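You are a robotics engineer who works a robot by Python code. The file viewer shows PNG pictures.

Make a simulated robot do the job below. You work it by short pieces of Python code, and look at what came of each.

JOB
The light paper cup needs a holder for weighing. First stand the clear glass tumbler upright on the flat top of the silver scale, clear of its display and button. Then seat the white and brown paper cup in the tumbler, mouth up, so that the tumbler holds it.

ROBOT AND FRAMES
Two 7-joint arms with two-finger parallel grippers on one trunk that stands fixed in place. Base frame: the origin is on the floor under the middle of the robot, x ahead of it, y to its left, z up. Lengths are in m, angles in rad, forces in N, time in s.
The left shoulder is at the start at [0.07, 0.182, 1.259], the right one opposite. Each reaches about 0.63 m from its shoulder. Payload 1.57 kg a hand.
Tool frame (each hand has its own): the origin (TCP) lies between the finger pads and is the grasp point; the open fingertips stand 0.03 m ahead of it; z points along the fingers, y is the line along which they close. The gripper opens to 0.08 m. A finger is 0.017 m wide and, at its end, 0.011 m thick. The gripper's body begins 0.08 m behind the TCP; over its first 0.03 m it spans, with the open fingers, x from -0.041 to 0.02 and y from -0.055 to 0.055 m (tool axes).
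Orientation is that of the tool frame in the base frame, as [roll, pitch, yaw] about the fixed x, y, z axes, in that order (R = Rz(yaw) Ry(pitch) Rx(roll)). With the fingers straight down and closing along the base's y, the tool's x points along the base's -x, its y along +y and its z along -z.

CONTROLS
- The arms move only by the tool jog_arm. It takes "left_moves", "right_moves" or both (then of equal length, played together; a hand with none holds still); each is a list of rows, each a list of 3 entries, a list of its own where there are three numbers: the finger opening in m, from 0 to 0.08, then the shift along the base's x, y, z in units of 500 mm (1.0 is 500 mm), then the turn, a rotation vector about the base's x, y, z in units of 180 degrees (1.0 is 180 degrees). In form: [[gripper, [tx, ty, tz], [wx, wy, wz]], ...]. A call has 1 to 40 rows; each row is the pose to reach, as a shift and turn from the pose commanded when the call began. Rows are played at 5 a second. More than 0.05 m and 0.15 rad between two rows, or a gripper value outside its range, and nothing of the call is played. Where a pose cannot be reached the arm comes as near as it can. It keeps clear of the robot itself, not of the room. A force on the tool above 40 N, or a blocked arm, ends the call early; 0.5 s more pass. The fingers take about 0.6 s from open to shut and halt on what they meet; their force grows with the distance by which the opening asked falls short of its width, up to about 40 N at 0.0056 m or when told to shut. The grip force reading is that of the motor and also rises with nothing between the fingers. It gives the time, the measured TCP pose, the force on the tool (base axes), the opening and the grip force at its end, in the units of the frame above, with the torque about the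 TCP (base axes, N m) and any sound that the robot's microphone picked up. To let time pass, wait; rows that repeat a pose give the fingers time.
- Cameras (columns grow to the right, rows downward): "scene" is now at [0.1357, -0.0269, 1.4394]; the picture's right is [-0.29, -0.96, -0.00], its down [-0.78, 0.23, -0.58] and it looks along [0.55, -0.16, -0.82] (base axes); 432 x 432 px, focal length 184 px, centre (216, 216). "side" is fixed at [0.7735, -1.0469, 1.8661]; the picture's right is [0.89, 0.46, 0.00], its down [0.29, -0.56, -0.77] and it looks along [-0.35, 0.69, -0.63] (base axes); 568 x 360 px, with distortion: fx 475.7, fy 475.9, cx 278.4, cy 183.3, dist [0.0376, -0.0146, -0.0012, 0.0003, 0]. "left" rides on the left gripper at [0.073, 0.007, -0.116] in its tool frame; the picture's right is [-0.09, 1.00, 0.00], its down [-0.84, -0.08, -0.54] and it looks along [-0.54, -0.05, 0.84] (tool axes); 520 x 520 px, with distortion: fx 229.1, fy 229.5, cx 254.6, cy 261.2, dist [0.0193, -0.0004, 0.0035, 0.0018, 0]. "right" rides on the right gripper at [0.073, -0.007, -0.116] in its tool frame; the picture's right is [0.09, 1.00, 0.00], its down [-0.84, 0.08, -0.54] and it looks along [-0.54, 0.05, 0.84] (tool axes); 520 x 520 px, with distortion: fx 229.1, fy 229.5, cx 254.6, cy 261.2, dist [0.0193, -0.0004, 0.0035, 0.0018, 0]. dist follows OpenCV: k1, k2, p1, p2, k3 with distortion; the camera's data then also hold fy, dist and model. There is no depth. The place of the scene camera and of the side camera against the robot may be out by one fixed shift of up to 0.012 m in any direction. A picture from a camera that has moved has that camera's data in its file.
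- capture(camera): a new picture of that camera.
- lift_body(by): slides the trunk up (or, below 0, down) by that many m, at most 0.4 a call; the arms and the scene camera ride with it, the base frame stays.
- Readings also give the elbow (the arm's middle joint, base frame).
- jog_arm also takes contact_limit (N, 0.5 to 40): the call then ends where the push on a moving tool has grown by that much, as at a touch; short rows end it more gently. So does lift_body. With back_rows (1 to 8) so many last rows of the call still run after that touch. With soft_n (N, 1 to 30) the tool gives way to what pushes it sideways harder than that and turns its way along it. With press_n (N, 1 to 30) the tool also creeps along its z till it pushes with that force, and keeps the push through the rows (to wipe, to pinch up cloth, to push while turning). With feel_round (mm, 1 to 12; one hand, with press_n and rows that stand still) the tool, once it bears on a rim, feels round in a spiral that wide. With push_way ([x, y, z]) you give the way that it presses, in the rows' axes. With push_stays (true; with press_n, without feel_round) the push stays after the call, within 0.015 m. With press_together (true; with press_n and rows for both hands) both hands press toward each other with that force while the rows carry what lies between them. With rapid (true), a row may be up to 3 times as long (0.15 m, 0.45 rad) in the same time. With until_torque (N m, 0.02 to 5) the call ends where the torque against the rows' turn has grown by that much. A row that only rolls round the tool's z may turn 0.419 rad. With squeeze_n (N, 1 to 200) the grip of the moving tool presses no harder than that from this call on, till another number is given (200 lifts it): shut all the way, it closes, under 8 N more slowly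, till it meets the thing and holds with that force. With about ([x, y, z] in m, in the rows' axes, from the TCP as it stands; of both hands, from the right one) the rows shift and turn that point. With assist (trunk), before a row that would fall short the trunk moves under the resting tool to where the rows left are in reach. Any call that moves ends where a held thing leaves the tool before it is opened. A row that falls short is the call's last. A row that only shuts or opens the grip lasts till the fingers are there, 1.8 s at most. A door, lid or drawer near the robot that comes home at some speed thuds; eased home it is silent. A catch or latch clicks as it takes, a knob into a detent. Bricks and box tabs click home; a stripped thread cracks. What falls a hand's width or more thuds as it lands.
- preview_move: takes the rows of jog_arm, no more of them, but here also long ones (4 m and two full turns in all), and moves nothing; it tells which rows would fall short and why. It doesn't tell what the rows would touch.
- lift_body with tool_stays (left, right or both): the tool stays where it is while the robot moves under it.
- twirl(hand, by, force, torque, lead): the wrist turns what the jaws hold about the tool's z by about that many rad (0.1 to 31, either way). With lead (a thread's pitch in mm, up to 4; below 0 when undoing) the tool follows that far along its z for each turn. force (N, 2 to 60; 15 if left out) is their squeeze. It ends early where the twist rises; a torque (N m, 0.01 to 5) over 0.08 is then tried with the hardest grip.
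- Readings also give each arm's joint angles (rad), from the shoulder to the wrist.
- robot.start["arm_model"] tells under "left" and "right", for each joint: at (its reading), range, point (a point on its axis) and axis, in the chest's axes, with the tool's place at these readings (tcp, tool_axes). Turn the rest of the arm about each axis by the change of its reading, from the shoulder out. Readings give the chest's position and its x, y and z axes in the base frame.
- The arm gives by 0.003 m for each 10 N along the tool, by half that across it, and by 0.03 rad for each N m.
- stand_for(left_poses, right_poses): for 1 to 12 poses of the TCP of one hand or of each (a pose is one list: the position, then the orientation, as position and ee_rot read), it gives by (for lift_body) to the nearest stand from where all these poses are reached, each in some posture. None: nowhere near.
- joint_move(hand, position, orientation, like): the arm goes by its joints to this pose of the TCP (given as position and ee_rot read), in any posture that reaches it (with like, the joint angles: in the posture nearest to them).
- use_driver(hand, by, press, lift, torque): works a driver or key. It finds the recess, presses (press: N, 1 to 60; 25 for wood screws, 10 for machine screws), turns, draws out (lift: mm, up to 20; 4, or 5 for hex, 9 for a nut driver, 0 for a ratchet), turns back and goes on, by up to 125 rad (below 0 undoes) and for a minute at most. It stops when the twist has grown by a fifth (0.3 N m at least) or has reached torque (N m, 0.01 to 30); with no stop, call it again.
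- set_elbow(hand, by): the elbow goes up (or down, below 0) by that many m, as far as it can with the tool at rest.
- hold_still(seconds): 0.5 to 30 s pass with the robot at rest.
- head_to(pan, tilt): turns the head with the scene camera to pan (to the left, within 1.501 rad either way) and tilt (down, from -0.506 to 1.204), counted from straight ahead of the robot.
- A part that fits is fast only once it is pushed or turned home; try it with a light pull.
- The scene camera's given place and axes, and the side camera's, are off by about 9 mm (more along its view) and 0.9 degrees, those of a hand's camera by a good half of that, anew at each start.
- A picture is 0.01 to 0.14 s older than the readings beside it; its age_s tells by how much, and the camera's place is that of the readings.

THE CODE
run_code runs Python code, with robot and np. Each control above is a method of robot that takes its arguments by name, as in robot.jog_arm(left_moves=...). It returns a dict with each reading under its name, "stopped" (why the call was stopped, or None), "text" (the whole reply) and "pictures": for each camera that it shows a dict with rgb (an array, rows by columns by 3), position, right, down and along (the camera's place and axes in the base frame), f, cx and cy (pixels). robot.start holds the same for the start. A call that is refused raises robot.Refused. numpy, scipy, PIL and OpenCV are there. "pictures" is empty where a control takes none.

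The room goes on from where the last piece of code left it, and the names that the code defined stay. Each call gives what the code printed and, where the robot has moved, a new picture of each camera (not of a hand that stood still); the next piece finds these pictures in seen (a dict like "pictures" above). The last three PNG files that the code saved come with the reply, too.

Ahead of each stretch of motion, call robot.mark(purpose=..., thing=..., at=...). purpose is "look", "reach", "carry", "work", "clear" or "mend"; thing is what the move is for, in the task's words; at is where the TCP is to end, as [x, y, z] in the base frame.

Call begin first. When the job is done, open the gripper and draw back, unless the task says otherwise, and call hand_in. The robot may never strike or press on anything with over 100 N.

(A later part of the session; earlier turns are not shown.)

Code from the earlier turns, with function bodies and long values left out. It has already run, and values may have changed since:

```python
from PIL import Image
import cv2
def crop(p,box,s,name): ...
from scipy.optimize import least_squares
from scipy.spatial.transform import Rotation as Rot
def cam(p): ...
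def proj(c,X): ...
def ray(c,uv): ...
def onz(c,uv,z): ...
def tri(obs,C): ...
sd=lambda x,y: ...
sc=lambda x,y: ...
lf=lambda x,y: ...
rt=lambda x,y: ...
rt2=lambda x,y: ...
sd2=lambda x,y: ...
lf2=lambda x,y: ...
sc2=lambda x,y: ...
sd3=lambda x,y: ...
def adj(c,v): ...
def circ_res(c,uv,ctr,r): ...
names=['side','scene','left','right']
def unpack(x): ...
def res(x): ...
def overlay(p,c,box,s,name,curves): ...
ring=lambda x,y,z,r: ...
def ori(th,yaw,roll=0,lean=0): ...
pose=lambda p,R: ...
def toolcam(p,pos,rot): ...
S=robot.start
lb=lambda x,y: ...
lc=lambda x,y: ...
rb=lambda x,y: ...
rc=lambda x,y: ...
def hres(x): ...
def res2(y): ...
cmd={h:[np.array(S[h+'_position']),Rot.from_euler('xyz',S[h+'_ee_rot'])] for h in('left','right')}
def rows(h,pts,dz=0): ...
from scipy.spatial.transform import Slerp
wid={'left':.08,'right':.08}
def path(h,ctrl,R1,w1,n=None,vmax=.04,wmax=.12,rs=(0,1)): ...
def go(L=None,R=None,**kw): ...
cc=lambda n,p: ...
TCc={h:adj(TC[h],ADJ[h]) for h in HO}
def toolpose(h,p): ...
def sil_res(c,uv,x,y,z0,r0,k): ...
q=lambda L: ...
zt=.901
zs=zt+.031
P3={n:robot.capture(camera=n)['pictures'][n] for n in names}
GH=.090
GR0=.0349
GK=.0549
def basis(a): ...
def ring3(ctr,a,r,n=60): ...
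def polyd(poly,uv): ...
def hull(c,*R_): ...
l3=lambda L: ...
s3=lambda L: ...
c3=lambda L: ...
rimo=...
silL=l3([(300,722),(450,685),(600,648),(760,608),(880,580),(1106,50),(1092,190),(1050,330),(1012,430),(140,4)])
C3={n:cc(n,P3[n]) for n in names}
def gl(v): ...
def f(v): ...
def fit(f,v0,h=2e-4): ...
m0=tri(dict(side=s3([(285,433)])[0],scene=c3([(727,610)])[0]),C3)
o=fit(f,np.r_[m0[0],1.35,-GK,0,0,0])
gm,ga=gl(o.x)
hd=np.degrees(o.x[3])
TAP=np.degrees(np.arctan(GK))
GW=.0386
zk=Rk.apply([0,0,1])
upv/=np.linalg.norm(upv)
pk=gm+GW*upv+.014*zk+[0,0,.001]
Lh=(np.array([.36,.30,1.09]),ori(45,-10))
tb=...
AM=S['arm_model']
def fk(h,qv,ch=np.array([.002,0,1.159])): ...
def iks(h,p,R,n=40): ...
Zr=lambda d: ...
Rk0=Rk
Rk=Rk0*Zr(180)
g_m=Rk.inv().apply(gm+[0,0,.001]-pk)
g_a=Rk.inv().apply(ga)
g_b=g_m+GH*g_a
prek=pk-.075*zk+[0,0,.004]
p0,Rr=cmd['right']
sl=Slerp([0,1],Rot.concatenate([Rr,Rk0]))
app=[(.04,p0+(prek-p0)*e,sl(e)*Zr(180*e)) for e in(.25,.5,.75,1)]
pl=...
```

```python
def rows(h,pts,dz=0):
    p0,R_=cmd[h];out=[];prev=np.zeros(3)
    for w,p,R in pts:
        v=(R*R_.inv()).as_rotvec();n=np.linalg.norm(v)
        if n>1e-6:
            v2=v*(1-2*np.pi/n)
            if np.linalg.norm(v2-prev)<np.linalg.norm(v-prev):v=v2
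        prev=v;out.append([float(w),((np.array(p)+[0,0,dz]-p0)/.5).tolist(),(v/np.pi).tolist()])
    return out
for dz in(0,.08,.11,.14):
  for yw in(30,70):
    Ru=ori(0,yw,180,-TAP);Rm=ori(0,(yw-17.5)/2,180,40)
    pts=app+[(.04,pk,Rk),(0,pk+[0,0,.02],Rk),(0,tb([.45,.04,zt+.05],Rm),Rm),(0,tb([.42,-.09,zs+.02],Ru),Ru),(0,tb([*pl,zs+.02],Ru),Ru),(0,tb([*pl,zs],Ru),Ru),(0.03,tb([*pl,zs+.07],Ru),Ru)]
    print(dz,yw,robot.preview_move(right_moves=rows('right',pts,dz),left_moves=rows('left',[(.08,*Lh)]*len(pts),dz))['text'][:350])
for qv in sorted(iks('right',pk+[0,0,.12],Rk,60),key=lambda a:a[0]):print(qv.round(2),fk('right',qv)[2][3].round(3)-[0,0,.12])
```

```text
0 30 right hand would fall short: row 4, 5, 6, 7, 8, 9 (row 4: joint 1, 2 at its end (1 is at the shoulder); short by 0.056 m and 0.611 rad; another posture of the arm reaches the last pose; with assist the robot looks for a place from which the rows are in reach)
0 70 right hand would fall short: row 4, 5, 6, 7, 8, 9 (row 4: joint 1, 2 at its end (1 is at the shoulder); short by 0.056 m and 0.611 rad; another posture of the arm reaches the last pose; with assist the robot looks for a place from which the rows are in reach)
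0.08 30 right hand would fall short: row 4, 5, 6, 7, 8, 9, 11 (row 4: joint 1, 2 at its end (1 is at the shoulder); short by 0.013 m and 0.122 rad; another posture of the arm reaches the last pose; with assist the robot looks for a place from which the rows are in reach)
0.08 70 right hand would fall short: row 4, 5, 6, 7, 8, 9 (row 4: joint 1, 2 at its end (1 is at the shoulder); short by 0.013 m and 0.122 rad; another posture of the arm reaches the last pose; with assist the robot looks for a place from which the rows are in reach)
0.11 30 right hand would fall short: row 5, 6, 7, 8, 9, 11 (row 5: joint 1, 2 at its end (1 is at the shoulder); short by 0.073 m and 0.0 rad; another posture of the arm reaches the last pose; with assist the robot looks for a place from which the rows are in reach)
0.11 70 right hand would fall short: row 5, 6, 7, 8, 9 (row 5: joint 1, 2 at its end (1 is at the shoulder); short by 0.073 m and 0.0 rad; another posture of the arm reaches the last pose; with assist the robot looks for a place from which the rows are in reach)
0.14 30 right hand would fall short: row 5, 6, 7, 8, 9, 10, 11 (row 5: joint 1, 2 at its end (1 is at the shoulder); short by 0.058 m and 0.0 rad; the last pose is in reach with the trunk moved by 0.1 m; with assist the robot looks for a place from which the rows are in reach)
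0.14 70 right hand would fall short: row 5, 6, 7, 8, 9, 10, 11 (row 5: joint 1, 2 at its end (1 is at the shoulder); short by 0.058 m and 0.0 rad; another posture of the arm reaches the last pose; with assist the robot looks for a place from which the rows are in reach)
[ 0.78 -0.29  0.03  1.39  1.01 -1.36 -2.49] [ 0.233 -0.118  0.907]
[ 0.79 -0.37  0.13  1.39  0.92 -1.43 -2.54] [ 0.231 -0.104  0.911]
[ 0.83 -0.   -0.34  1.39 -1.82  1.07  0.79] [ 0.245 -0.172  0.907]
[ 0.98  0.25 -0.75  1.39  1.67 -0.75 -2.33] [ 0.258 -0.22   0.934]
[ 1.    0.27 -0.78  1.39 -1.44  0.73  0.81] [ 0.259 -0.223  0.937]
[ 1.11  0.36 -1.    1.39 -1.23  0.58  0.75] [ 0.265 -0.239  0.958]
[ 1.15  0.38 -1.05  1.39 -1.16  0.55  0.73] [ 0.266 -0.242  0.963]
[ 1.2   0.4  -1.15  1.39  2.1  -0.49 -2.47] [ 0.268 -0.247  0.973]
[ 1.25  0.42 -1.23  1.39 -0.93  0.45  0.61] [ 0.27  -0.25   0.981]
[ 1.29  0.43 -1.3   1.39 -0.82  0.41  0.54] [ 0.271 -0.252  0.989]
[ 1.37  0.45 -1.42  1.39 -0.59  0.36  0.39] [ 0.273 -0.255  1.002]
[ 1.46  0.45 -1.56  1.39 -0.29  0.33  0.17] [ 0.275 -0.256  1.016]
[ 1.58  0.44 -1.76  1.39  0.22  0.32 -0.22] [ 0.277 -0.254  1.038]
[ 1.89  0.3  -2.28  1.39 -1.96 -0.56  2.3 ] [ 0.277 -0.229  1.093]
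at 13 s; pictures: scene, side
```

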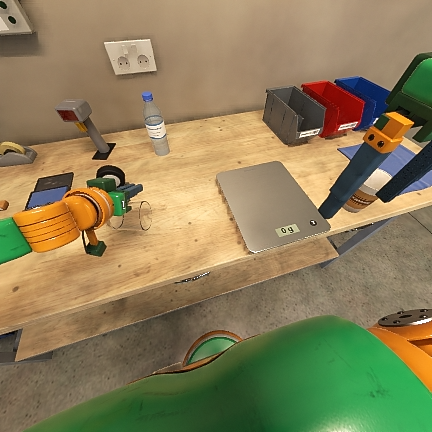

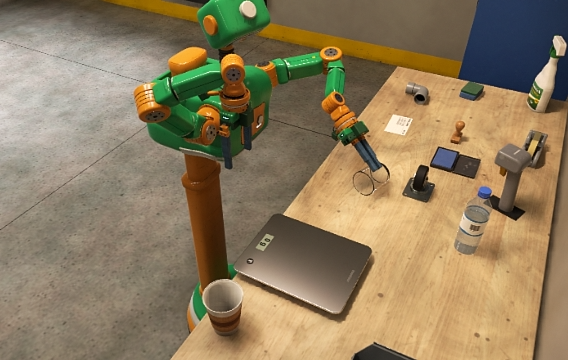

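```python
def ik1(h,p,R,q0):
    lo,hi=np.array(AM[h]['range']).T;lo=lo+.03;hi=hi-.03
    def f(qv):
        a,b,_=fk(h,qv);return np.r_[a-p,.2*(b*R.inv()).as_rotvec(),.002*(qv-q0)]
    s=least_squares(f,np.clip(q0,lo+1e-3,hi-1e-3),bounds=(lo,hi),max_nfev=60);return s.x,np.linalg.norm(s.fun[:6])
qk,_=ik1('right',pk,Rk,np.array([1.2,.33,-1.7,1.09,.2,.5,-.5]))
ph=pk-.10*zk+[0,0,.08];qh,e=ik1('right',ph,Rk,qk);print(ph,qh.round(2),e)
Ru=ori(0,60,180,-TAP);Rm=ori(0,10,180,40);pl=(.435,-.27)
Rc=ori(0,-120,0,7);u=-Rot.from_euler('z',-120,degrees=True).apply([0,1,0]);pc=np.array([.357,-.519,1.017])+.044*u;pq=np.array([*pl,zs+.222])+.044*u
qv=qh
for p_,R_ in [(prek,Rk),(pk,Rk),(tb([.45,.04,zt+.05],Rm),Rm),(tb([.42,-.09,zs+.02],Ru),Ru),(tb([*pl,zs+.02],Ru),Ru),(tb([*pl,zs],Ru),Ru),(tb([*pl,zs+.07],Ru),Ru),(pc+[0,0,.06],Rc),(pc,Rc),(pc+[0,.1,.13],Rc),(pq,Rc)]:
    qv,e=ik1('right',p_,R_,qv);print(p_.round(3),qv.round(2),round(e,4),fk('right',qv)[2][3].round(3))
q0=np.array([0.129, 2.321, 0.574, 1.845, -0.6, 1.876, -2.522])
for e in np.linspace(0,1,11):
    a,b,pt=fk('right',q0+(qh-q0)*e);print(a.round(3),b.apply([0,0,1]).round(2),pt[3].round(3),pt[5].round(3))
```

```text
[ 0.44417744 -0.00195012  1.07069674] [ 1.5   0.84 -1.77  1.64  0.18  0.46 -0.32] 3.853845716440276e-05
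[0.452 0.022 0.992] [ 1.21  0.66 -1.67  1.4   0.2   0.51 -0.55] 0.0 [ 0.243 -0.296  1.092]
[0.474 0.093 0.979] [ 1.19  0.32 -1.66  1.09  0.21  0.49 -0.55] 0.0 [ 0.268 -0.229  1.077]
[0.454 0.016 1.032] [ 1.82  0.09 -2.19  0.61 -0.23  1.34  0.11] 0.0001 [ 0.285 -0.181  1.202]
[ 0.387 -0.071  1.028] [ 2.31  0.18 -2.31  1.5  -0.8   1.19 -0.16] 0.0001 [ 0.241 -0.204  1.295]
[ 0.402 -0.251  1.028] [ 2.39  0.69 -2.53  1.5  -0.97  1.28 -0.62] 0.0 [ 0.204 -0.309  1.276]
[ 0.402 -0.251  1.008] [ 2.34  0.71 -2.53  1.53 -1.01  1.23 -0.59] 0.0 [ 0.207 -0.312  1.268]
[ 0.402 -0.251  1.078] [ 2.46  0.66 -2.47  1.38 -0.91  1.46 -0.67] 0.0 [ 0.198 -0.303  1.289]
[ 0.319 -0.497  1.077] [ 2.62  1.19 -2.54  0.87 -1.35  1.7  -1.51] 0.0 [ 0.133 -0.378  1.231]
[ 0.319 -0.497  1.017] [ 2.56  1.35 -2.54  1.06 -1.43  1.56 -1.42] 0.0 [ 0.119 -0.39   1.201]
[ 0.319 -0.397  1.147] [ 2.84  1.11 -2.43  1.29 -1.28  1.92 -1.04] 0.0 [ 0.118 -0.369  1.26 ]
[ 0.397 -0.248  1.154] [ 2.52  0.63 -2.26  1.22 -0.98  1.72 -0.67] 0.0 [ 0.19  -0.295  1.303]
[ 0.227 -0.233  1.187] [ 0. -0. -1.] [ 0.068 -0.332  1.318] [ 0.227 -0.233  1.397]
[ 0.242 -0.228  1.179] [ 0.07  0.31 -0.95] [ 0.056 -0.356  1.29 ] [ 0.228 -0.294  1.378]
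[ 0.262 -0.221  1.177] [ 0.14  0.59 -0.8 ] [ 0.052 -0.375  1.258] [ 0.232 -0.344  1.345]
[ 0.287 -0.212  1.179] [ 0.21  0.78 -0.58] [ 0.056 -0.389  1.225] [ 0.244 -0.377  1.302]
[ 0.315 -0.202  1.181] [ 0.25  0.9  -0.35] [ 0.069 -0.397  1.193] [ 0.263 -0.392  1.255]
[ 0.345 -0.187  1.18 ] [ 0.27  0.95 -0.14] [ 0.09  -0.399  1.166] [ 0.288 -0.387  1.21 ]
[ 0.376 -0.164  1.173] [0.29 0.96 0.01] [ 0.117 -0.394  1.145] [ 0.316 -0.365  1.171]
[ 0.403 -0.13   1.16 ] [0.29 0.95 0.09] [ 0.146 -0.384  1.132] [ 0.342 -0.329  1.141]
[ 0.425 -0.087  1.14 ] [0.3  0.95 0.09] [ 0.177 -0.369  1.128] [ 0.362 -0.286  1.12 ]
[ 0.438 -0.041  1.11 ] [0.3  0.95 0.02] [ 0.206 -0.35   1.132] [ 0.375 -0.241  1.105]
[ 0.444 -0.002  1.071] [ 0.3   0.95 -0.11] [ 0.231 -0.328  1.145] [ 0.381 -0.201  1.094]
at 13 s; pictures: none, as the robot has not moved
```

```python
Lh=np.array([.44,.30,1.09])
robot.mark(purpose='mend',thing='clear glass tumbler',at=Lh.tolist())
r=go(path('left',[cmd['left'][0]+[0,.03,.06],Lh],cmd['left'][1],.08))
robot.mark(purpose='mend',thing='clear glass tumbler',at=pk.tolist())
ph=pk-.10*zk+[0,0,.035];qh,e=ik1('right',ph,Rk,qk+[.1,0,-.1,0,.1,0,0]);print(ph,qh.round(2),e)
r=robot.joint_move(hand='right',position=ph.tolist(),orientation=Rk.as_euler('xyz').tolist(),like=qh.tolist());print(r['text'])
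cmd['right']=[ph,Rk]
```

```text
time_s: 14.8
left_position: [0.4487, 0.2665, 1.0897]
left_ee_rot: [3.139, 0.98, 2.757]
left_contact_force: [-0.6, -0.6, -0.4]
left_wrist_torque: [0.01, 0.02, 0.04]
left_width: 0.0699
left_grasp_force: 0.0
left_joint angles: [2.073, 1.534, -1.868, 1.995, -1.574, 0.773, -3.019]
left_elbow: [0.1013, 0.4012, 1.1706]
left hand out of reach, approached as far as the arm can: row 7 (row 7: joint 7 at its end (1 is at the shoulder); short by 0.006 m and 0.0 rad)
right_position: [0.2296, -0.2341, 1.1868]
right_ee_rot: [-3.141, -0.002, 3.141]
right_contact_force: [0.0, -0.9, 0.4]
right_wrist_torque: [0.04, -0.01, 0.02]
right_width: 0.08
right_grasp_force: 0.1
right_joint angles: [0.126, 2.321, 0.574, 1.841, -0.602, 1.874, -2.524]
right_elbow: [0.0672, -0.3334, 1.3204]
left joints allow a turn about the tool's z of: [0.0, -5.934]
trunk travel left (down, up): [-0.798, 0.142]
chest position: [0.0004, 0.0001, 1.1599]
chest axes: [[1.0, 0.0, -0.0013], [0.0, 1.0, -0.0007], [0.0013, 0.0007, 1.0]]
head pan, tilt: [-0.291, 0.955]
[ 0.44417744 -0.00195012  1.02569674] [ 1.37  0.79 -1.78  1.55  0.28  0.51 -0.53] 2.8661108807335753e-05
time_s: 18.7
left_position: [0.4483, 0.2668, 1.0892]
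left_ee_rot: [3.136, 0.98, 2.761]
left_contact_force: [-0.2, 1.1, 0.5]
left_wrist_torque: [0.01, 0.03, 0.01]
left_width: 0.0699
left_grasp_force: 0.1
left_joint angles: [2.073, 1.541, -1.866, 2.005, -1.583, 0.777, -3.011]
left_elbow: [0.0972, 0.3996, 1.1697]
right_position: [0.4438, -0.0021, 1.027]
right_ee_rot: [-1.684, -0.001, -0.307]
right_contact_force: [0.6, -0.5, 0.4]
right_wrist_torque: [0.01, -0.03, 0.02]
right_width: 0.08
right_grasp_force: 0.0
right_joint angles: [1.365, 0.803, -1.772, 1.578, 0.276, 0.492, -0.534]
right_elbow: [0.2326, -0.3235, 1.1204]
trunk travel left (down, up): [-0.798, 0.142]
chest position: [0.0025, 0.0007, 1.161]
chest axes: [[1.0, 0.0, -0.0024], [0.0, 1.0, -0.0007], [0.0024, 0.0007, 1.0]]
head pan, tilt: [-0.291, 0.955]
at 19 s; pictures: scene, right, left, side
```

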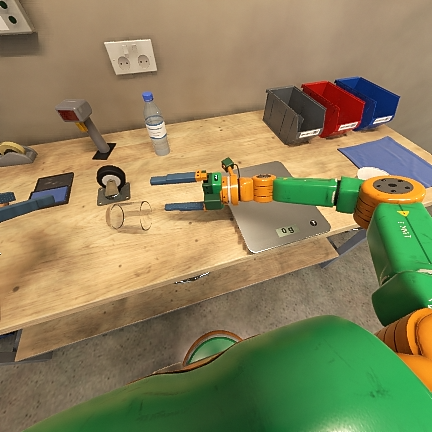

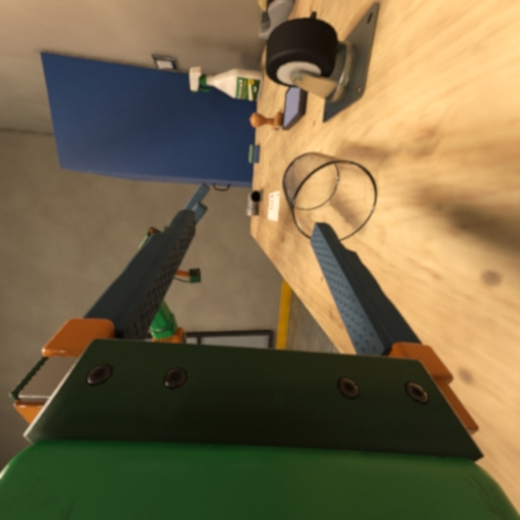

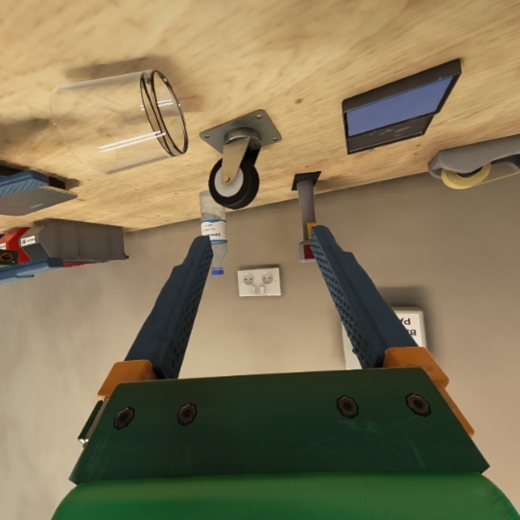

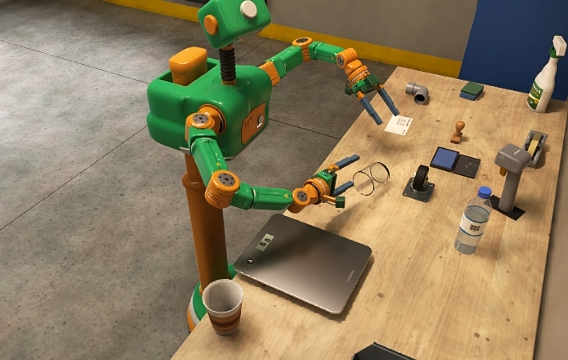

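```python
P4=dict(seen);cr=cc('right',P4['right']);print(toolpose('right',P4['right'])[0],cmd['right'][0],cmd['left'][0])
overlay(P4['right'],cr,(270,140,390,255),9,'a.png',[ring3(gm,ga,.0392,100),ring3(gm+ga*GH,ga,GR0,100)]);
wid['right']=.08
A=path('right',[pk-.08*zk,pk-.06*zk,pk],Rk,.03,n=10)
pts=A+[(0,pk+[0,0,.02],Rk),(0,tb([.44,.02,zt+.05],Rm),Rm),(0,tb([.42,-.12,zs+.02],Ru),Ru),(0,tb([*pl,zs+.02],Ru),Ru),(0,tb([*pl,zs],Ru),Ru),(0.03,tb([*pl,zs+.07],Ru),Ru),(.04,pc+[0,0,.06],Rc),(.04,pc,Rc),(0,pc+[0,.1,.13],Rc),(0,pq,Rc)]
print(robot.preview_move(right_moves=rows('right',pts))['text'])
print(np.array([Rk.inv().apply(a[1]-pk) for a in A]).round(3))
```

```text
[ 0.44439684 -0.00132941  1.02815047] [ 0.44417744 -0.00195012  1.02569674] [0.44 0.3  1.09]
every row is in reach
[[-0.    -0.032 -0.102]
 [ 0.    -0.025 -0.097]
 [-0.    -0.016 -0.088]
 [-0.    -0.008 -0.074]
 [-0.    -0.003 -0.058]
 [-0.    -0.001 -0.041]
 [ 0.    -0.    -0.025]
 [ 0.    -0.    -0.012]
 [-0.    -0.    -0.003]
 [ 0.     0.     0.   ]]
at 19 s; pictures: scene, side, a.png
```

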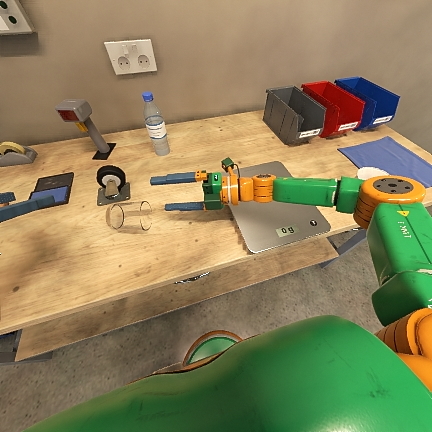

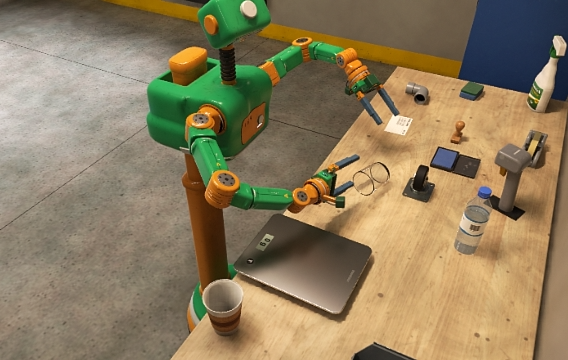

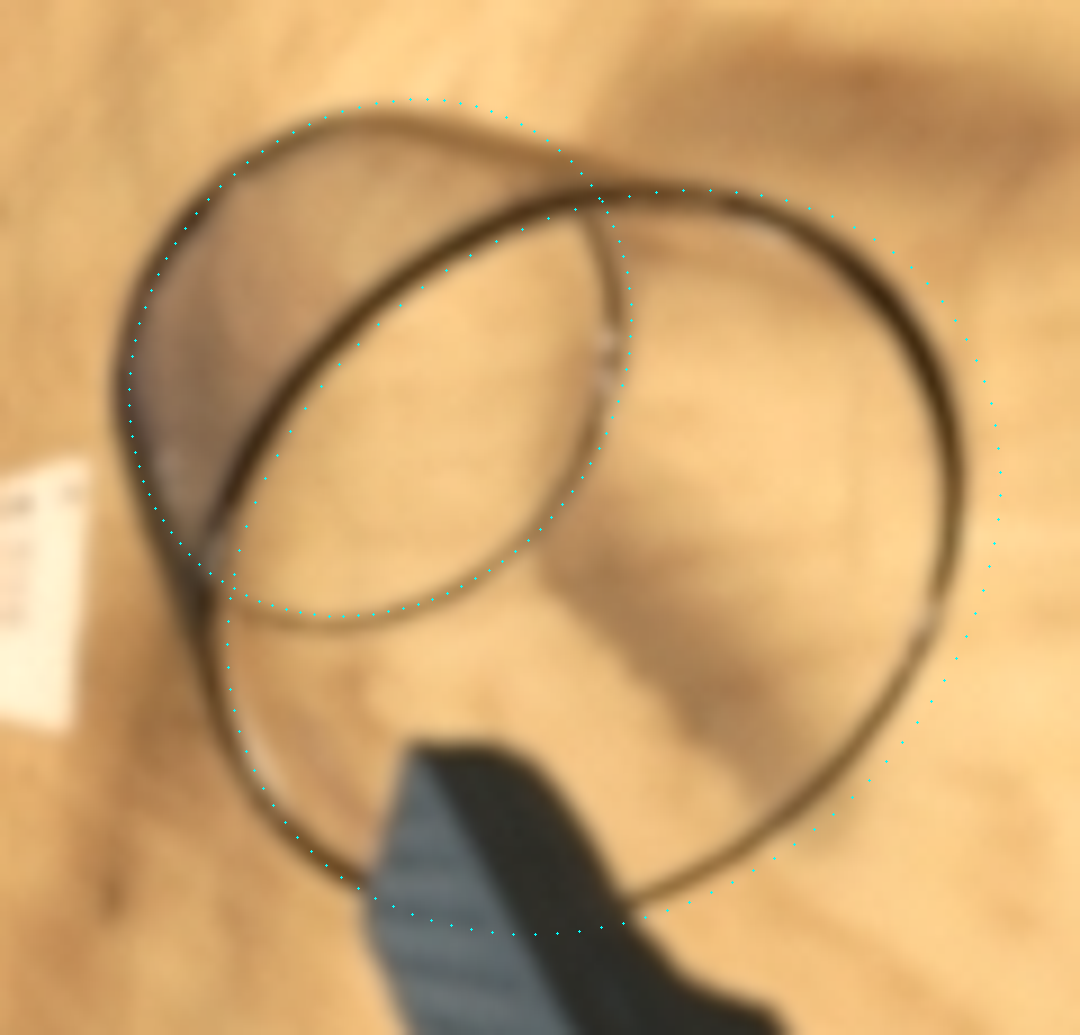

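```python
cmd['left']=[np.array(r['left_position']),Rot.from_euler('xyz',r['left_ee_rot'])]
pk=pk+[0,0,.0015]
robot.mark(purpose='mend',thing='clear glass tumbler',at=pk.tolist())
r=go(R=path('right',[pk-.08*zk,pk-.06*zk,pk],Rk,.026,n=10))
p=robot.capture(camera='right')['pictures']['right'];print(toolpose('right',p)[0],pk)
overlay(p,cc('right',p),(210,110,440,370),4,'a.png',[ring3(gm+[0,0,.0025],ga,.0392,100),ring3(gm+[0,0,.0025]+ga*GH,ga,GR0,100)]);
```

```text
time_s: 21.0
left_position: [0.4488, 0.2674, 1.0893]
left_ee_rot: [3.136, 0.98, 2.761]
left_contact_force: [-1.2, -0.6, -0.3]
left_wrist_torque: [0.0, 0.0, 0.03]
left_width: 0.0699
left_grasp_force: 0.1
left_joint angles: [2.075, 1.541, -1.866, 2.007, -1.587, 0.778, -3.007]
left_elbow: [0.0972, 0.3996, 1.1697]
right_position: [0.4739, 0.0941, 0.9802]
right_ee_rot: [-1.682, -0.004, -0.299]
right_contact_force: [0.0, -0.4, -0.7]
right_wrist_torque: [0.02, -0.01, 0.01]
right_width: 0.0278
right_grasp_force: 0.0
right_joint angles: [1.203, 0.332, -1.689, 1.114, 0.271, 0.485, -0.599]
right_elbow: [0.267, -0.2324, 1.0813]
right joints allow a turn about the tool's z of: [4.014, -3.142]
trunk travel left (down, up): [-0.798, 0.142]
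chest position: [0.0031, 0.0025, 1.1615]
chest axes: [[1.0, 0.0, -0.0028], [0.0, 1.0, -0.0015], [0.0028, 0.0015, 1.0]]
head pan, tilt: [-0.291, 0.955]
[0.47339045 0.09515155 0.98272531] [0.47406364 0.09280494 0.98087008]
at 21 s; pictures: scene, right, side, a.png
```

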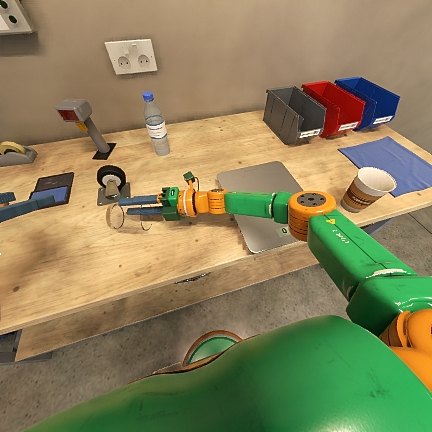

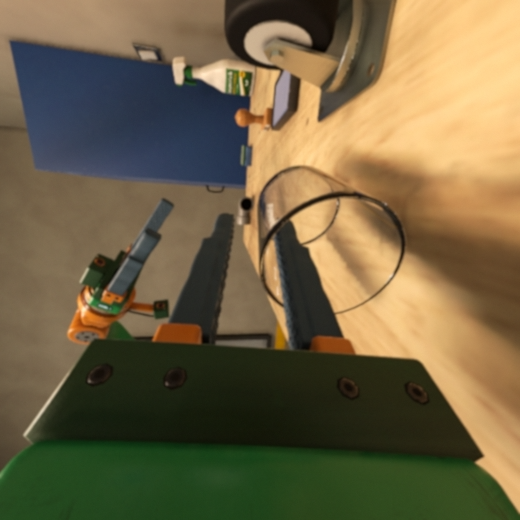

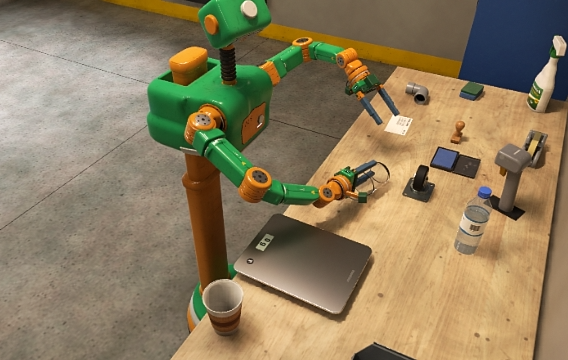

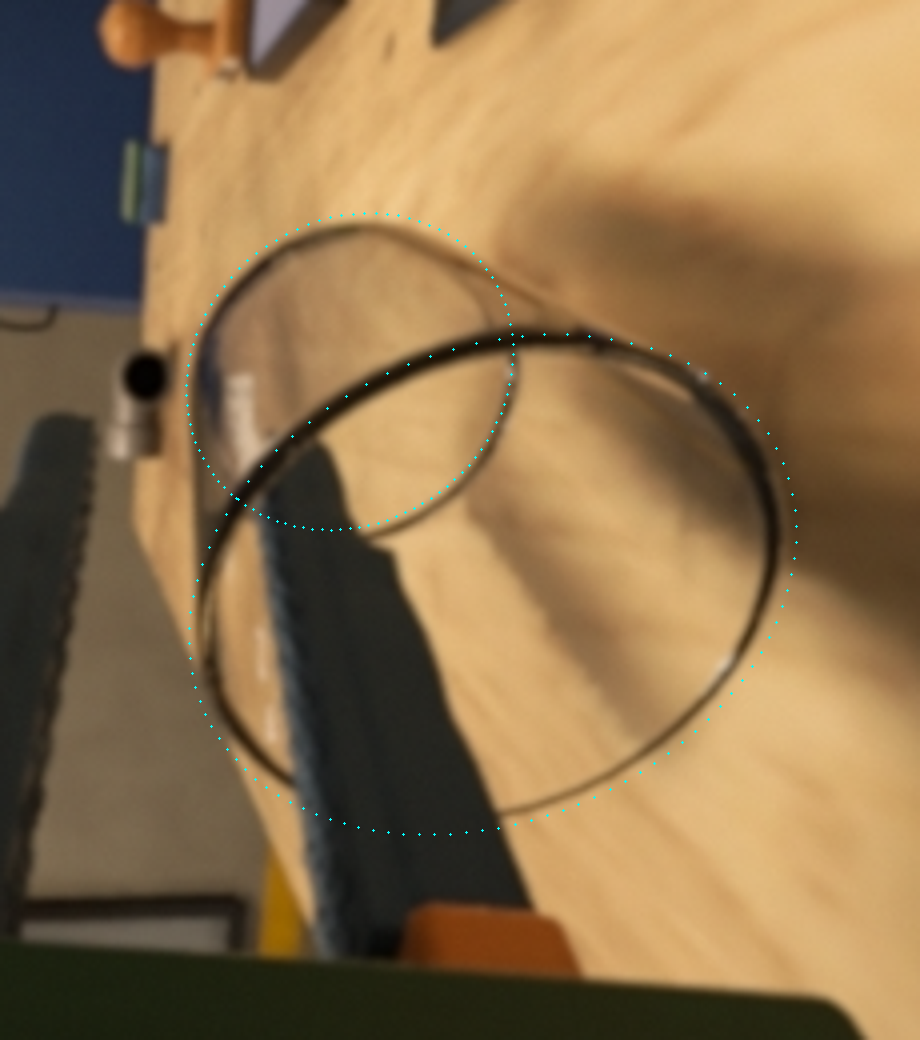

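```python
r=go(R=[(0,*cmd['right'])],squeeze_n=200)
pa=robot.capture(camera='right')['pictures']['right']
robot.mark(purpose='mend',thing='clear glass tumbler',at=(pk+[0,0,.02]).tolist())
r=go(R=path('right',[pk+[-.002,-.004,.02]],Rk,0,n=4))
pb=robot.capture(camera='right')['pictures']['right']
Image.fromarray(np.hstack([overlay(a,None,(210,130,440,360),4,None,[]) for a in(pa,pb)])).save('a.png')
```

```text
time_s: 22.1
left_position: [0.4491, 0.2674, 1.0892]
left_ee_rot: [3.138, 0.98, 2.763]
left_contact_force: [0.3, -0.6, -1.1]
left_mean force: [0.02, 0.17, 0.02]
left_wrist_torque: [-0.01, -0.02, -0.03]
left_width: 0.0699
left_grasp_force: 0.0
left_joint angles: [2.075, 1.543, -1.864, 2.009, -1.587, 0.778, -3.007]
left_elbow: [0.0952, 0.3968, 1.1672]
right_position: [0.4741, 0.0938, 0.9803]
right_ee_rot: [-1.685, -0.001, -0.309]
right_contact_force: [-0.6, -0.4, -0.3]
right_mean force: [-0.02, -0.02, -0.19]
right_wrist_torque: [-0.13, 0.02, 0.0]
right_width: 0.003
right_grasp_force: 39.9
right_joint angles: [1.203, 0.342, -1.686, 1.14, 0.272, 0.459, -0.602]
right_elbow: [0.2689, -0.2317, 1.0807]
right joints allow a turn about the tool's z of: [4.014, -3.142]
trunk travel left (down, up): [-0.798, 0.142]
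chest position: [0.0053, 0.0017, 1.1613]
chest axes: [[1.0, 0.0, -0.0033], [0.0, 1.0, -0.0015], [0.0033, 0.0015, 1.0]]
head pan, tilt: [-0.291, 0.955]
time_s: 23.5
left_position: [0.4491, 0.2673, 1.0892]
left_ee_rot: [3.136, 0.98, 2.763]
left_contact_force: [-0.1, -0.8, 0.1]
left_wrist_torque: [0.02, 0.01, -0.01]
left_width: 0.0699
left_grasp_force: 0.2
left_joint angles: [2.075, 1.543, -1.866, 2.009, -1.587, 0.778, -3.009]
left_elbow: [0.0952, 0.3968, 1.1672]
right_position: [0.4714, 0.0879, 1.0011]
right_ee_rot: [-1.685, -0.001, -0.309]
right_contact_force: [0.0, 0.1, -2.7]
right_wrist_torque: [-0.12, 0.02, -0.03]
right_width: 0.003
right_grasp_force: 40.0
right_joint angles: [1.262, 0.4, -1.693, 1.25, 0.274, 0.407, -0.559]
right_elbow: [0.2693, -0.2453, 1.0953]
right joints allow a turn about the tool's z of: [4.014, -3.316]
trunk travel left (down, up): [-0.798, 0.142]
chest position: [0.0053, 0.0015, 1.1613]
chest axes: [[1.0, 0.0, -0.0033], [0.0, 1.0, -0.0014], [0.0033, 0.0014, 1.0]]
head pan, tilt: [-0.291, 0.955]
at 24 s; pictures: scene, right, side, a.png
```

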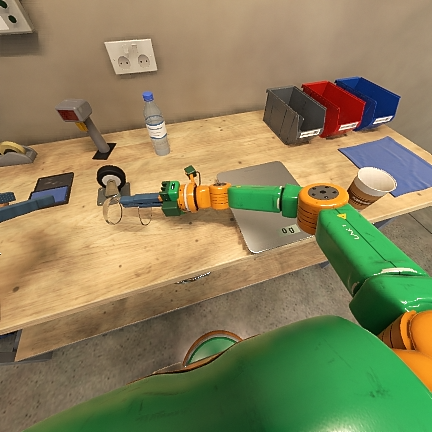

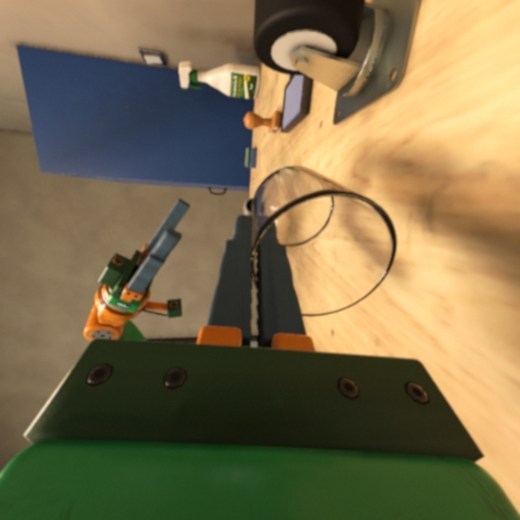

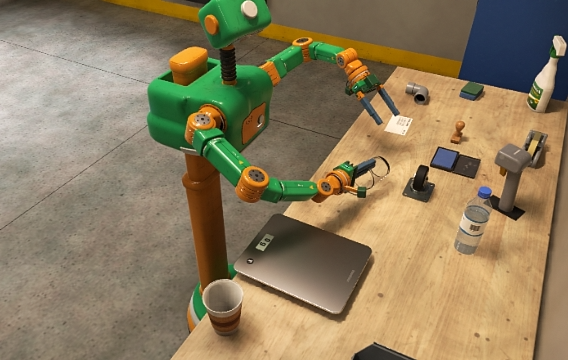

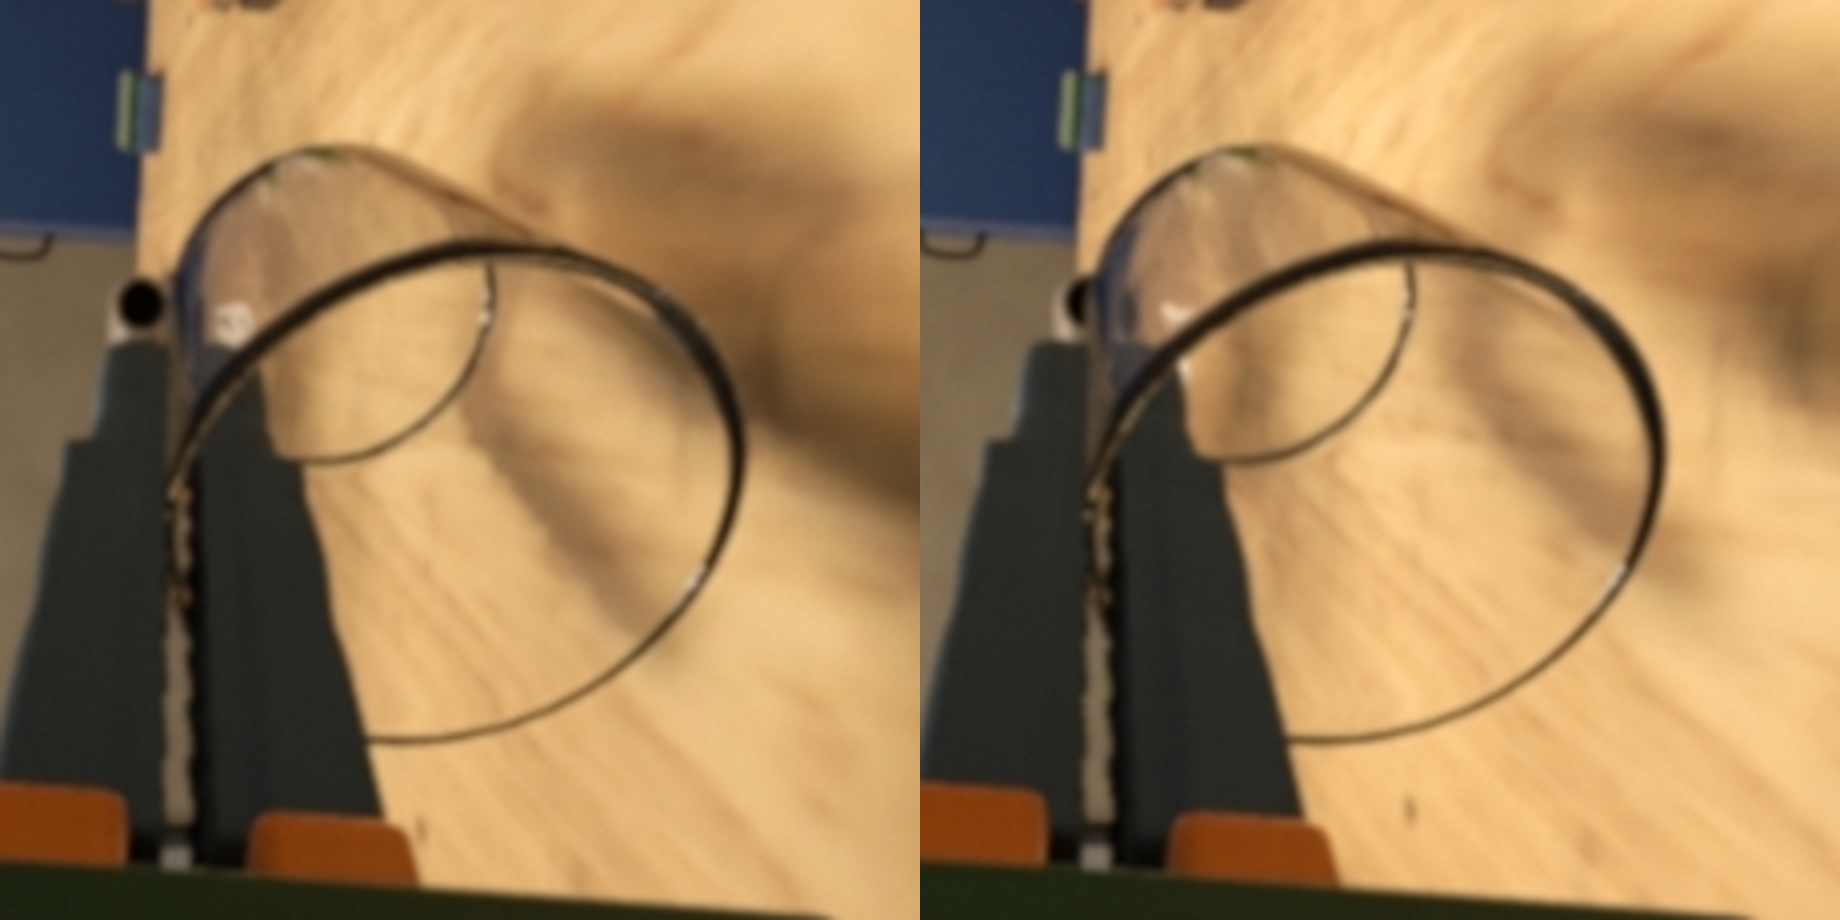

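```python
q=lambda L:[(210+x/4,130+y/4) for x,y in L]
rimh=q([(195,425),(240,362),(330,297),(420,260),(510,249),(600,267),(680,318),(725,390),(738,460),(720,540),(660,630),(570,698),(470,733),(390,741)])
flo=q([(492,280),(482,335),(450,395),(400,438),(340,461),(300,462)])
silh=q([(178,275),(192,232),(232,183),(280,156),(325,145),(375,153),(450,190),(510,222)])
tc=TCc['right']
def gl2(v):
    a=np.array([v[3],v[4],1.]);return v[:3],a/np.linalg.norm(a)
def f(v):
    m,a=gl2(v)
    return np.r_[polyd(proj(tc,ring3(m,a,v[5],300)),rimh)/.5,polyd(proj(tc,ring3(m+a*(GH-.012),a,v[6],300)),flo)/1,polyd(hull(tc,ring3(m,a,v[5]+.001,300),ring3(m+a*(GH-.002),a,GR0-.0005,300)),silh)/1,(v[5]-.0385)/.0005,(v[6]-.033)/.001]
o2=fit(f,np.r_[g_m,g_a[:2],.0385,.033]);print(o2.x.round(4),o2.cost,g_m,g_a)
P5=dict(seen);tp,tR=toolpose('right',P5['right']);m,a=gl2(o2.x)
cur=[ring3(tp+tR.apply(m),tR.apply(a),.039),ring3(tp+tR.apply(m+a*GH),tR.apply(a),.0345)]
Image.fromarray(np.hstack([overlay(P5['side'],cc('side',P5['side']),(335,140,405,210),10,None,cur),overlay(P5['scene'],cc('scene',P5['scene']),(95,175,165,245),10,None,cur)])).save('a.png')
pL=robot.capture(camera='left')['pictures']['left'];overlay(pL,cc('left',pL),(0,60,240,240),5,'b.png',cur);
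```

```text
[ 0.0005  0.0361 -0.0109 -0.0202 -0.0485  0.0384  0.0313] 10.092082247864074 [-2.54978933e-17  3.85419608e-02 -1.18840464e-02] [ 2.34492248e-17 -5.48174520e-02  9.98496393e-01]
at 24 s; pictures: a.png, b.png
```

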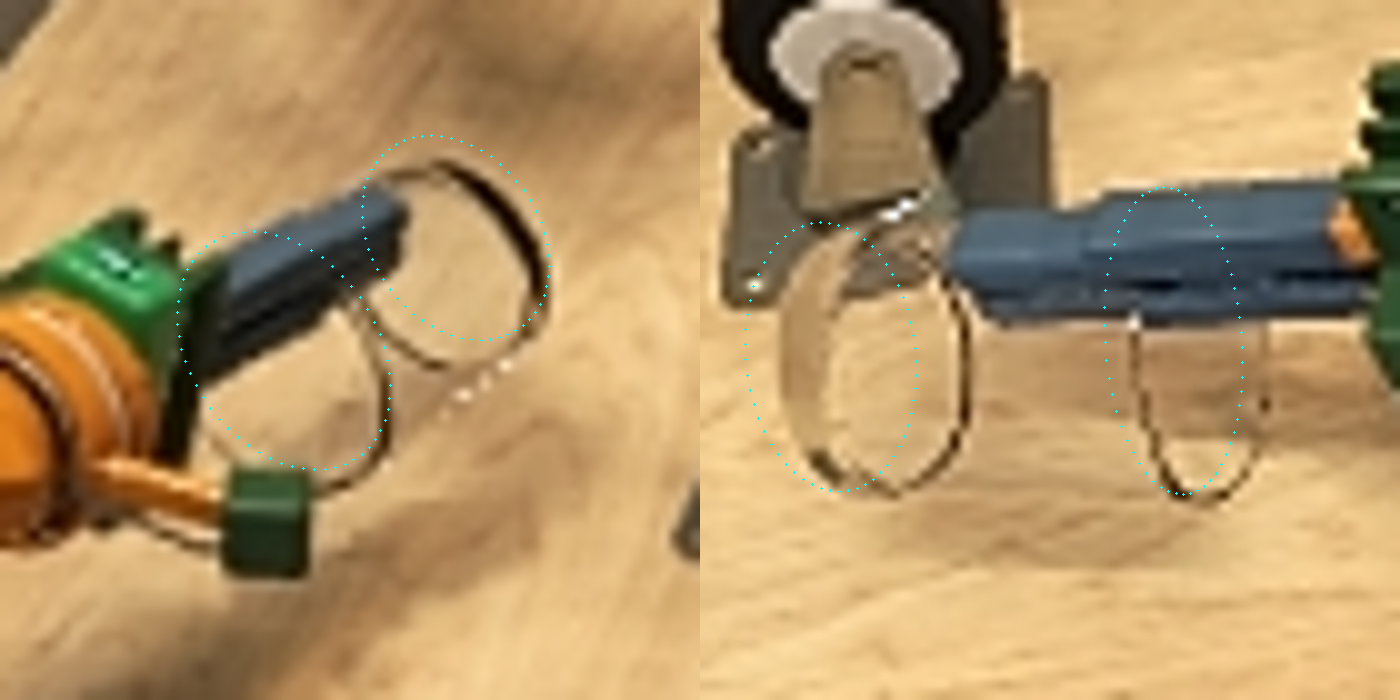

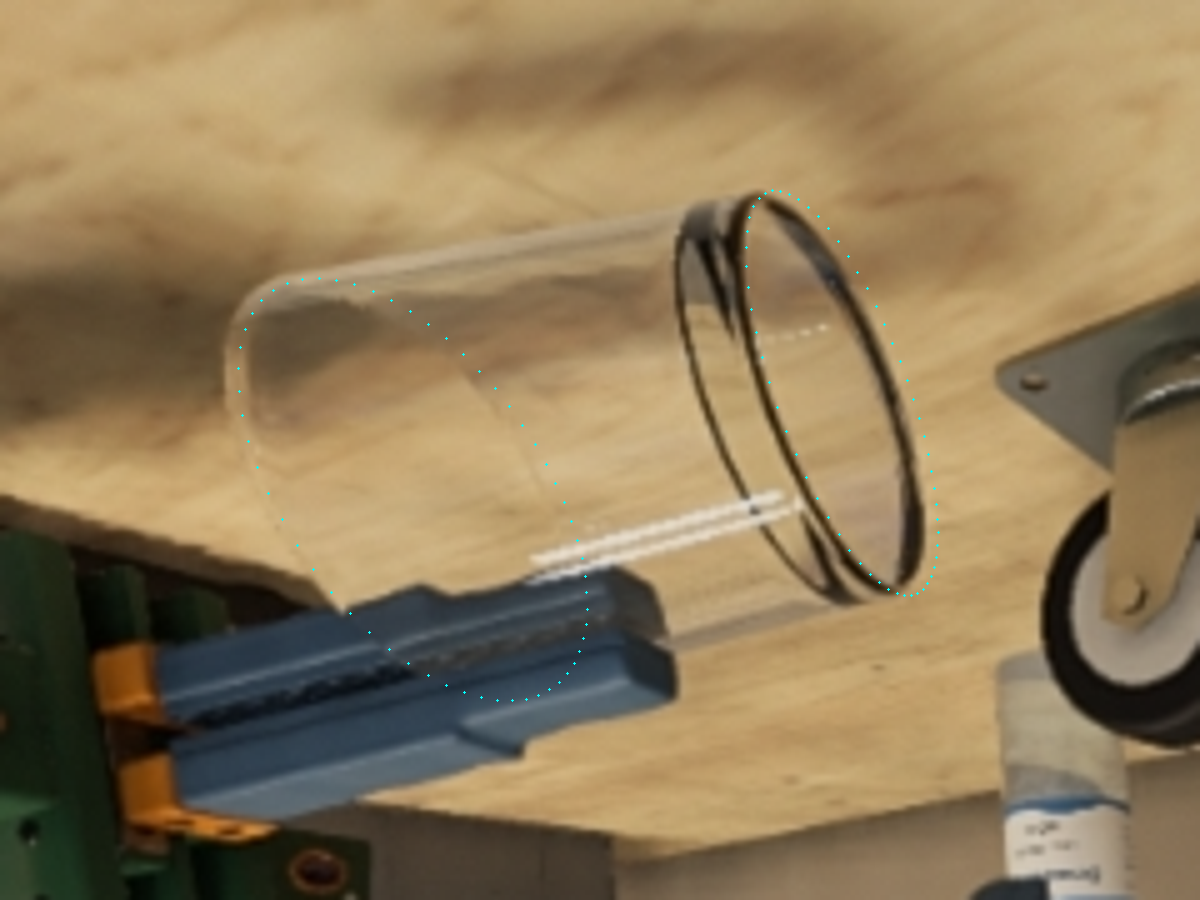

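```python
g_m=np.array([.0005,.037,-.011]);g_a=np.array([-.015,-.051,1.]);g_a/=np.linalg.norm(g_a);g_b=g_m+GH*g_a
def level(R,a):
    v=R.apply(a);w=np.cross(v,[0,0,-1.]);return Rot.from_rotvec(w/np.linalg.norm(w)*np.arcsin(np.linalg.norm(w)))*R
Ru=level(ori(0,40,180,-TAP),g_a);pl=(.44,-.27)
p0,Rs=cmd['right'];b0=p0+Rs.apply(g_b);rv=(Ru*Rs.inv()).as_rotvec()
ss=lambda e:(lambda e:e*e*(3-2*e))(np.clip(e,0,1))
pe=tb([*pl,zs+.016],Ru);N=28;B=[]
for k in range(1,N+1):
    e=ss(k/N);R_=Rot.from_rotvec(rv*ss(k/N/.8))*Rs
    xy=(1-e)**2*p0[:2]+2*e*(1-e)*np.array([.41,-.07])+e*e*pe[:2]
    low=R_.apply(np.vstack([ring3(g_b,g_a,.035),ring3(g_m,g_a,.04)]))[:,2].min()
    zl=zt+.022+(zs+.028-zt-.022)*ss(k/N/.5)-.012*ss((k/N-.7)/.3)
    B.append((0,np.r_[xy,zl-low],R_))
print(np.array([np.r_[b[1],b[1]+b[2].apply(g_b)] for b in B]).round(3))
pv=robot.preview_move(right_moves=rows('right',B+[(0,pe-[0,0,.025],Ru)]))['text'];print(pv)
if 'every row' in pv:
    robot.mark(purpose='carry',thing='clear glass tumbler',at=tb([*pl,zs],Ru).tolist())
    r=go(R=B)
    pc_=robot.capture(camera='right')['pictures']['right']
    Image.fromarray(np.hstack([overlay(a,None,(210,130,440,360),4,None,[]) for a in(pb,pc_)])).save('a.png')
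```

```text
[[ 0.472  0.088  1.     0.493  0.159  0.958]
 [ 0.47   0.084  1.003  0.491  0.155  0.96 ]
 [ 0.468  0.079  1.008  0.488  0.148  0.962]
 [ 0.465  0.071  1.014  0.484  0.138  0.965]
 [ 0.462  0.062  1.021  0.479  0.126  0.968]
 [ 0.458  0.051  1.029  0.474  0.112  0.971]
 [ 0.454  0.039  1.037  0.468  0.095  0.974]
 [ 0.45   0.025  1.044  0.463  0.076  0.976]
 [ 0.446  0.011  1.05   0.457  0.055  0.979]
 [ 0.442 -0.005  1.056  0.453  0.033  0.98 ]
 [ 0.438 -0.021  1.06   0.448  0.009  0.981]
 [ 0.434 -0.038  1.062  0.445 -0.015  0.98 ]
 [ 0.43  -0.056  1.062  0.442 -0.041  0.979]
 [ 0.427 -0.073  1.061  0.44  -0.066  0.977]
 [ 0.424 -0.091  1.058  0.439 -0.091  0.974]
 [ 0.422 -0.109  1.054  0.438 -0.115  0.971]
 [ 0.42  -0.126  1.05   0.438 -0.138  0.968]
 [ 0.418 -0.143  1.047  0.438 -0.16   0.965]
 [ 0.417 -0.159  1.043  0.438 -0.181  0.963]
 [ 0.417 -0.175  1.04   0.439 -0.199  0.962]
 [ 0.416 -0.189  1.037  0.439 -0.215  0.96 ]
 [ 0.416 -0.202  1.035  0.439 -0.229  0.958]
 [ 0.416 -0.213  1.033  0.439 -0.241  0.956]
 [ 0.416 -0.223  1.031  0.44  -0.251  0.954]
 [ 0.416 -0.231  1.029  0.44  -0.259  0.951]
 [ 0.416 -0.237  1.027  0.44  -0.265  0.95 ]
 [ 0.416 -0.241  1.026  0.44  -0.269  0.948]
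 [ 0.416 -0.242  1.025  0.44  -0.27   0.948]]
every row is in reach
time_s: 30.1
left_position: [0.45, 0.2663, 1.0897]
left_ee_rot: [3.135, 0.978, 2.761]
left_contact_force: [0.1, -0.3, -0.1]
left_wrist_torque: [0.01, -0.01, 0.04]
left_width: 0.0699
left_grasp_force: 0.1
left_joint angles: [2.077, 1.541, -1.862, 2.005, -1.581, 0.782, -3.011]
left_elbow: [0.0963, 0.4009, 1.1667]
right_position: [0.416, -0.2411, 1.0242]
right_ee_rot: [3.089, -0.012, 0.697]
right_contact_force: [-0.2, -0.6, -2.8]
right_wrist_torque: [0.06, 0.06, -0.03]
right_width: 0.003
right_grasp_force: 40.0
right_joint angles: [2.157, 0.766, -2.154, 1.44, -1.194, 1.463, -0.161]
right_elbow: [0.2193, -0.321, 1.2424]
right joints allow a turn about the tool's z of: [3.316, -2.793]
trunk travel left (down, up): [-0.798, 0.142]
chest position: [0.004, 0.0004, 1.1596]
chest axes: [[1.0, 0.0, -0.003], [0.0, 1.0, -0.0001], [0.003, 0.0001, 1.0]]
head pan, tilt: [-0.291, 0.955]
at 30 s; pictures: scene, right, side, a.png
```

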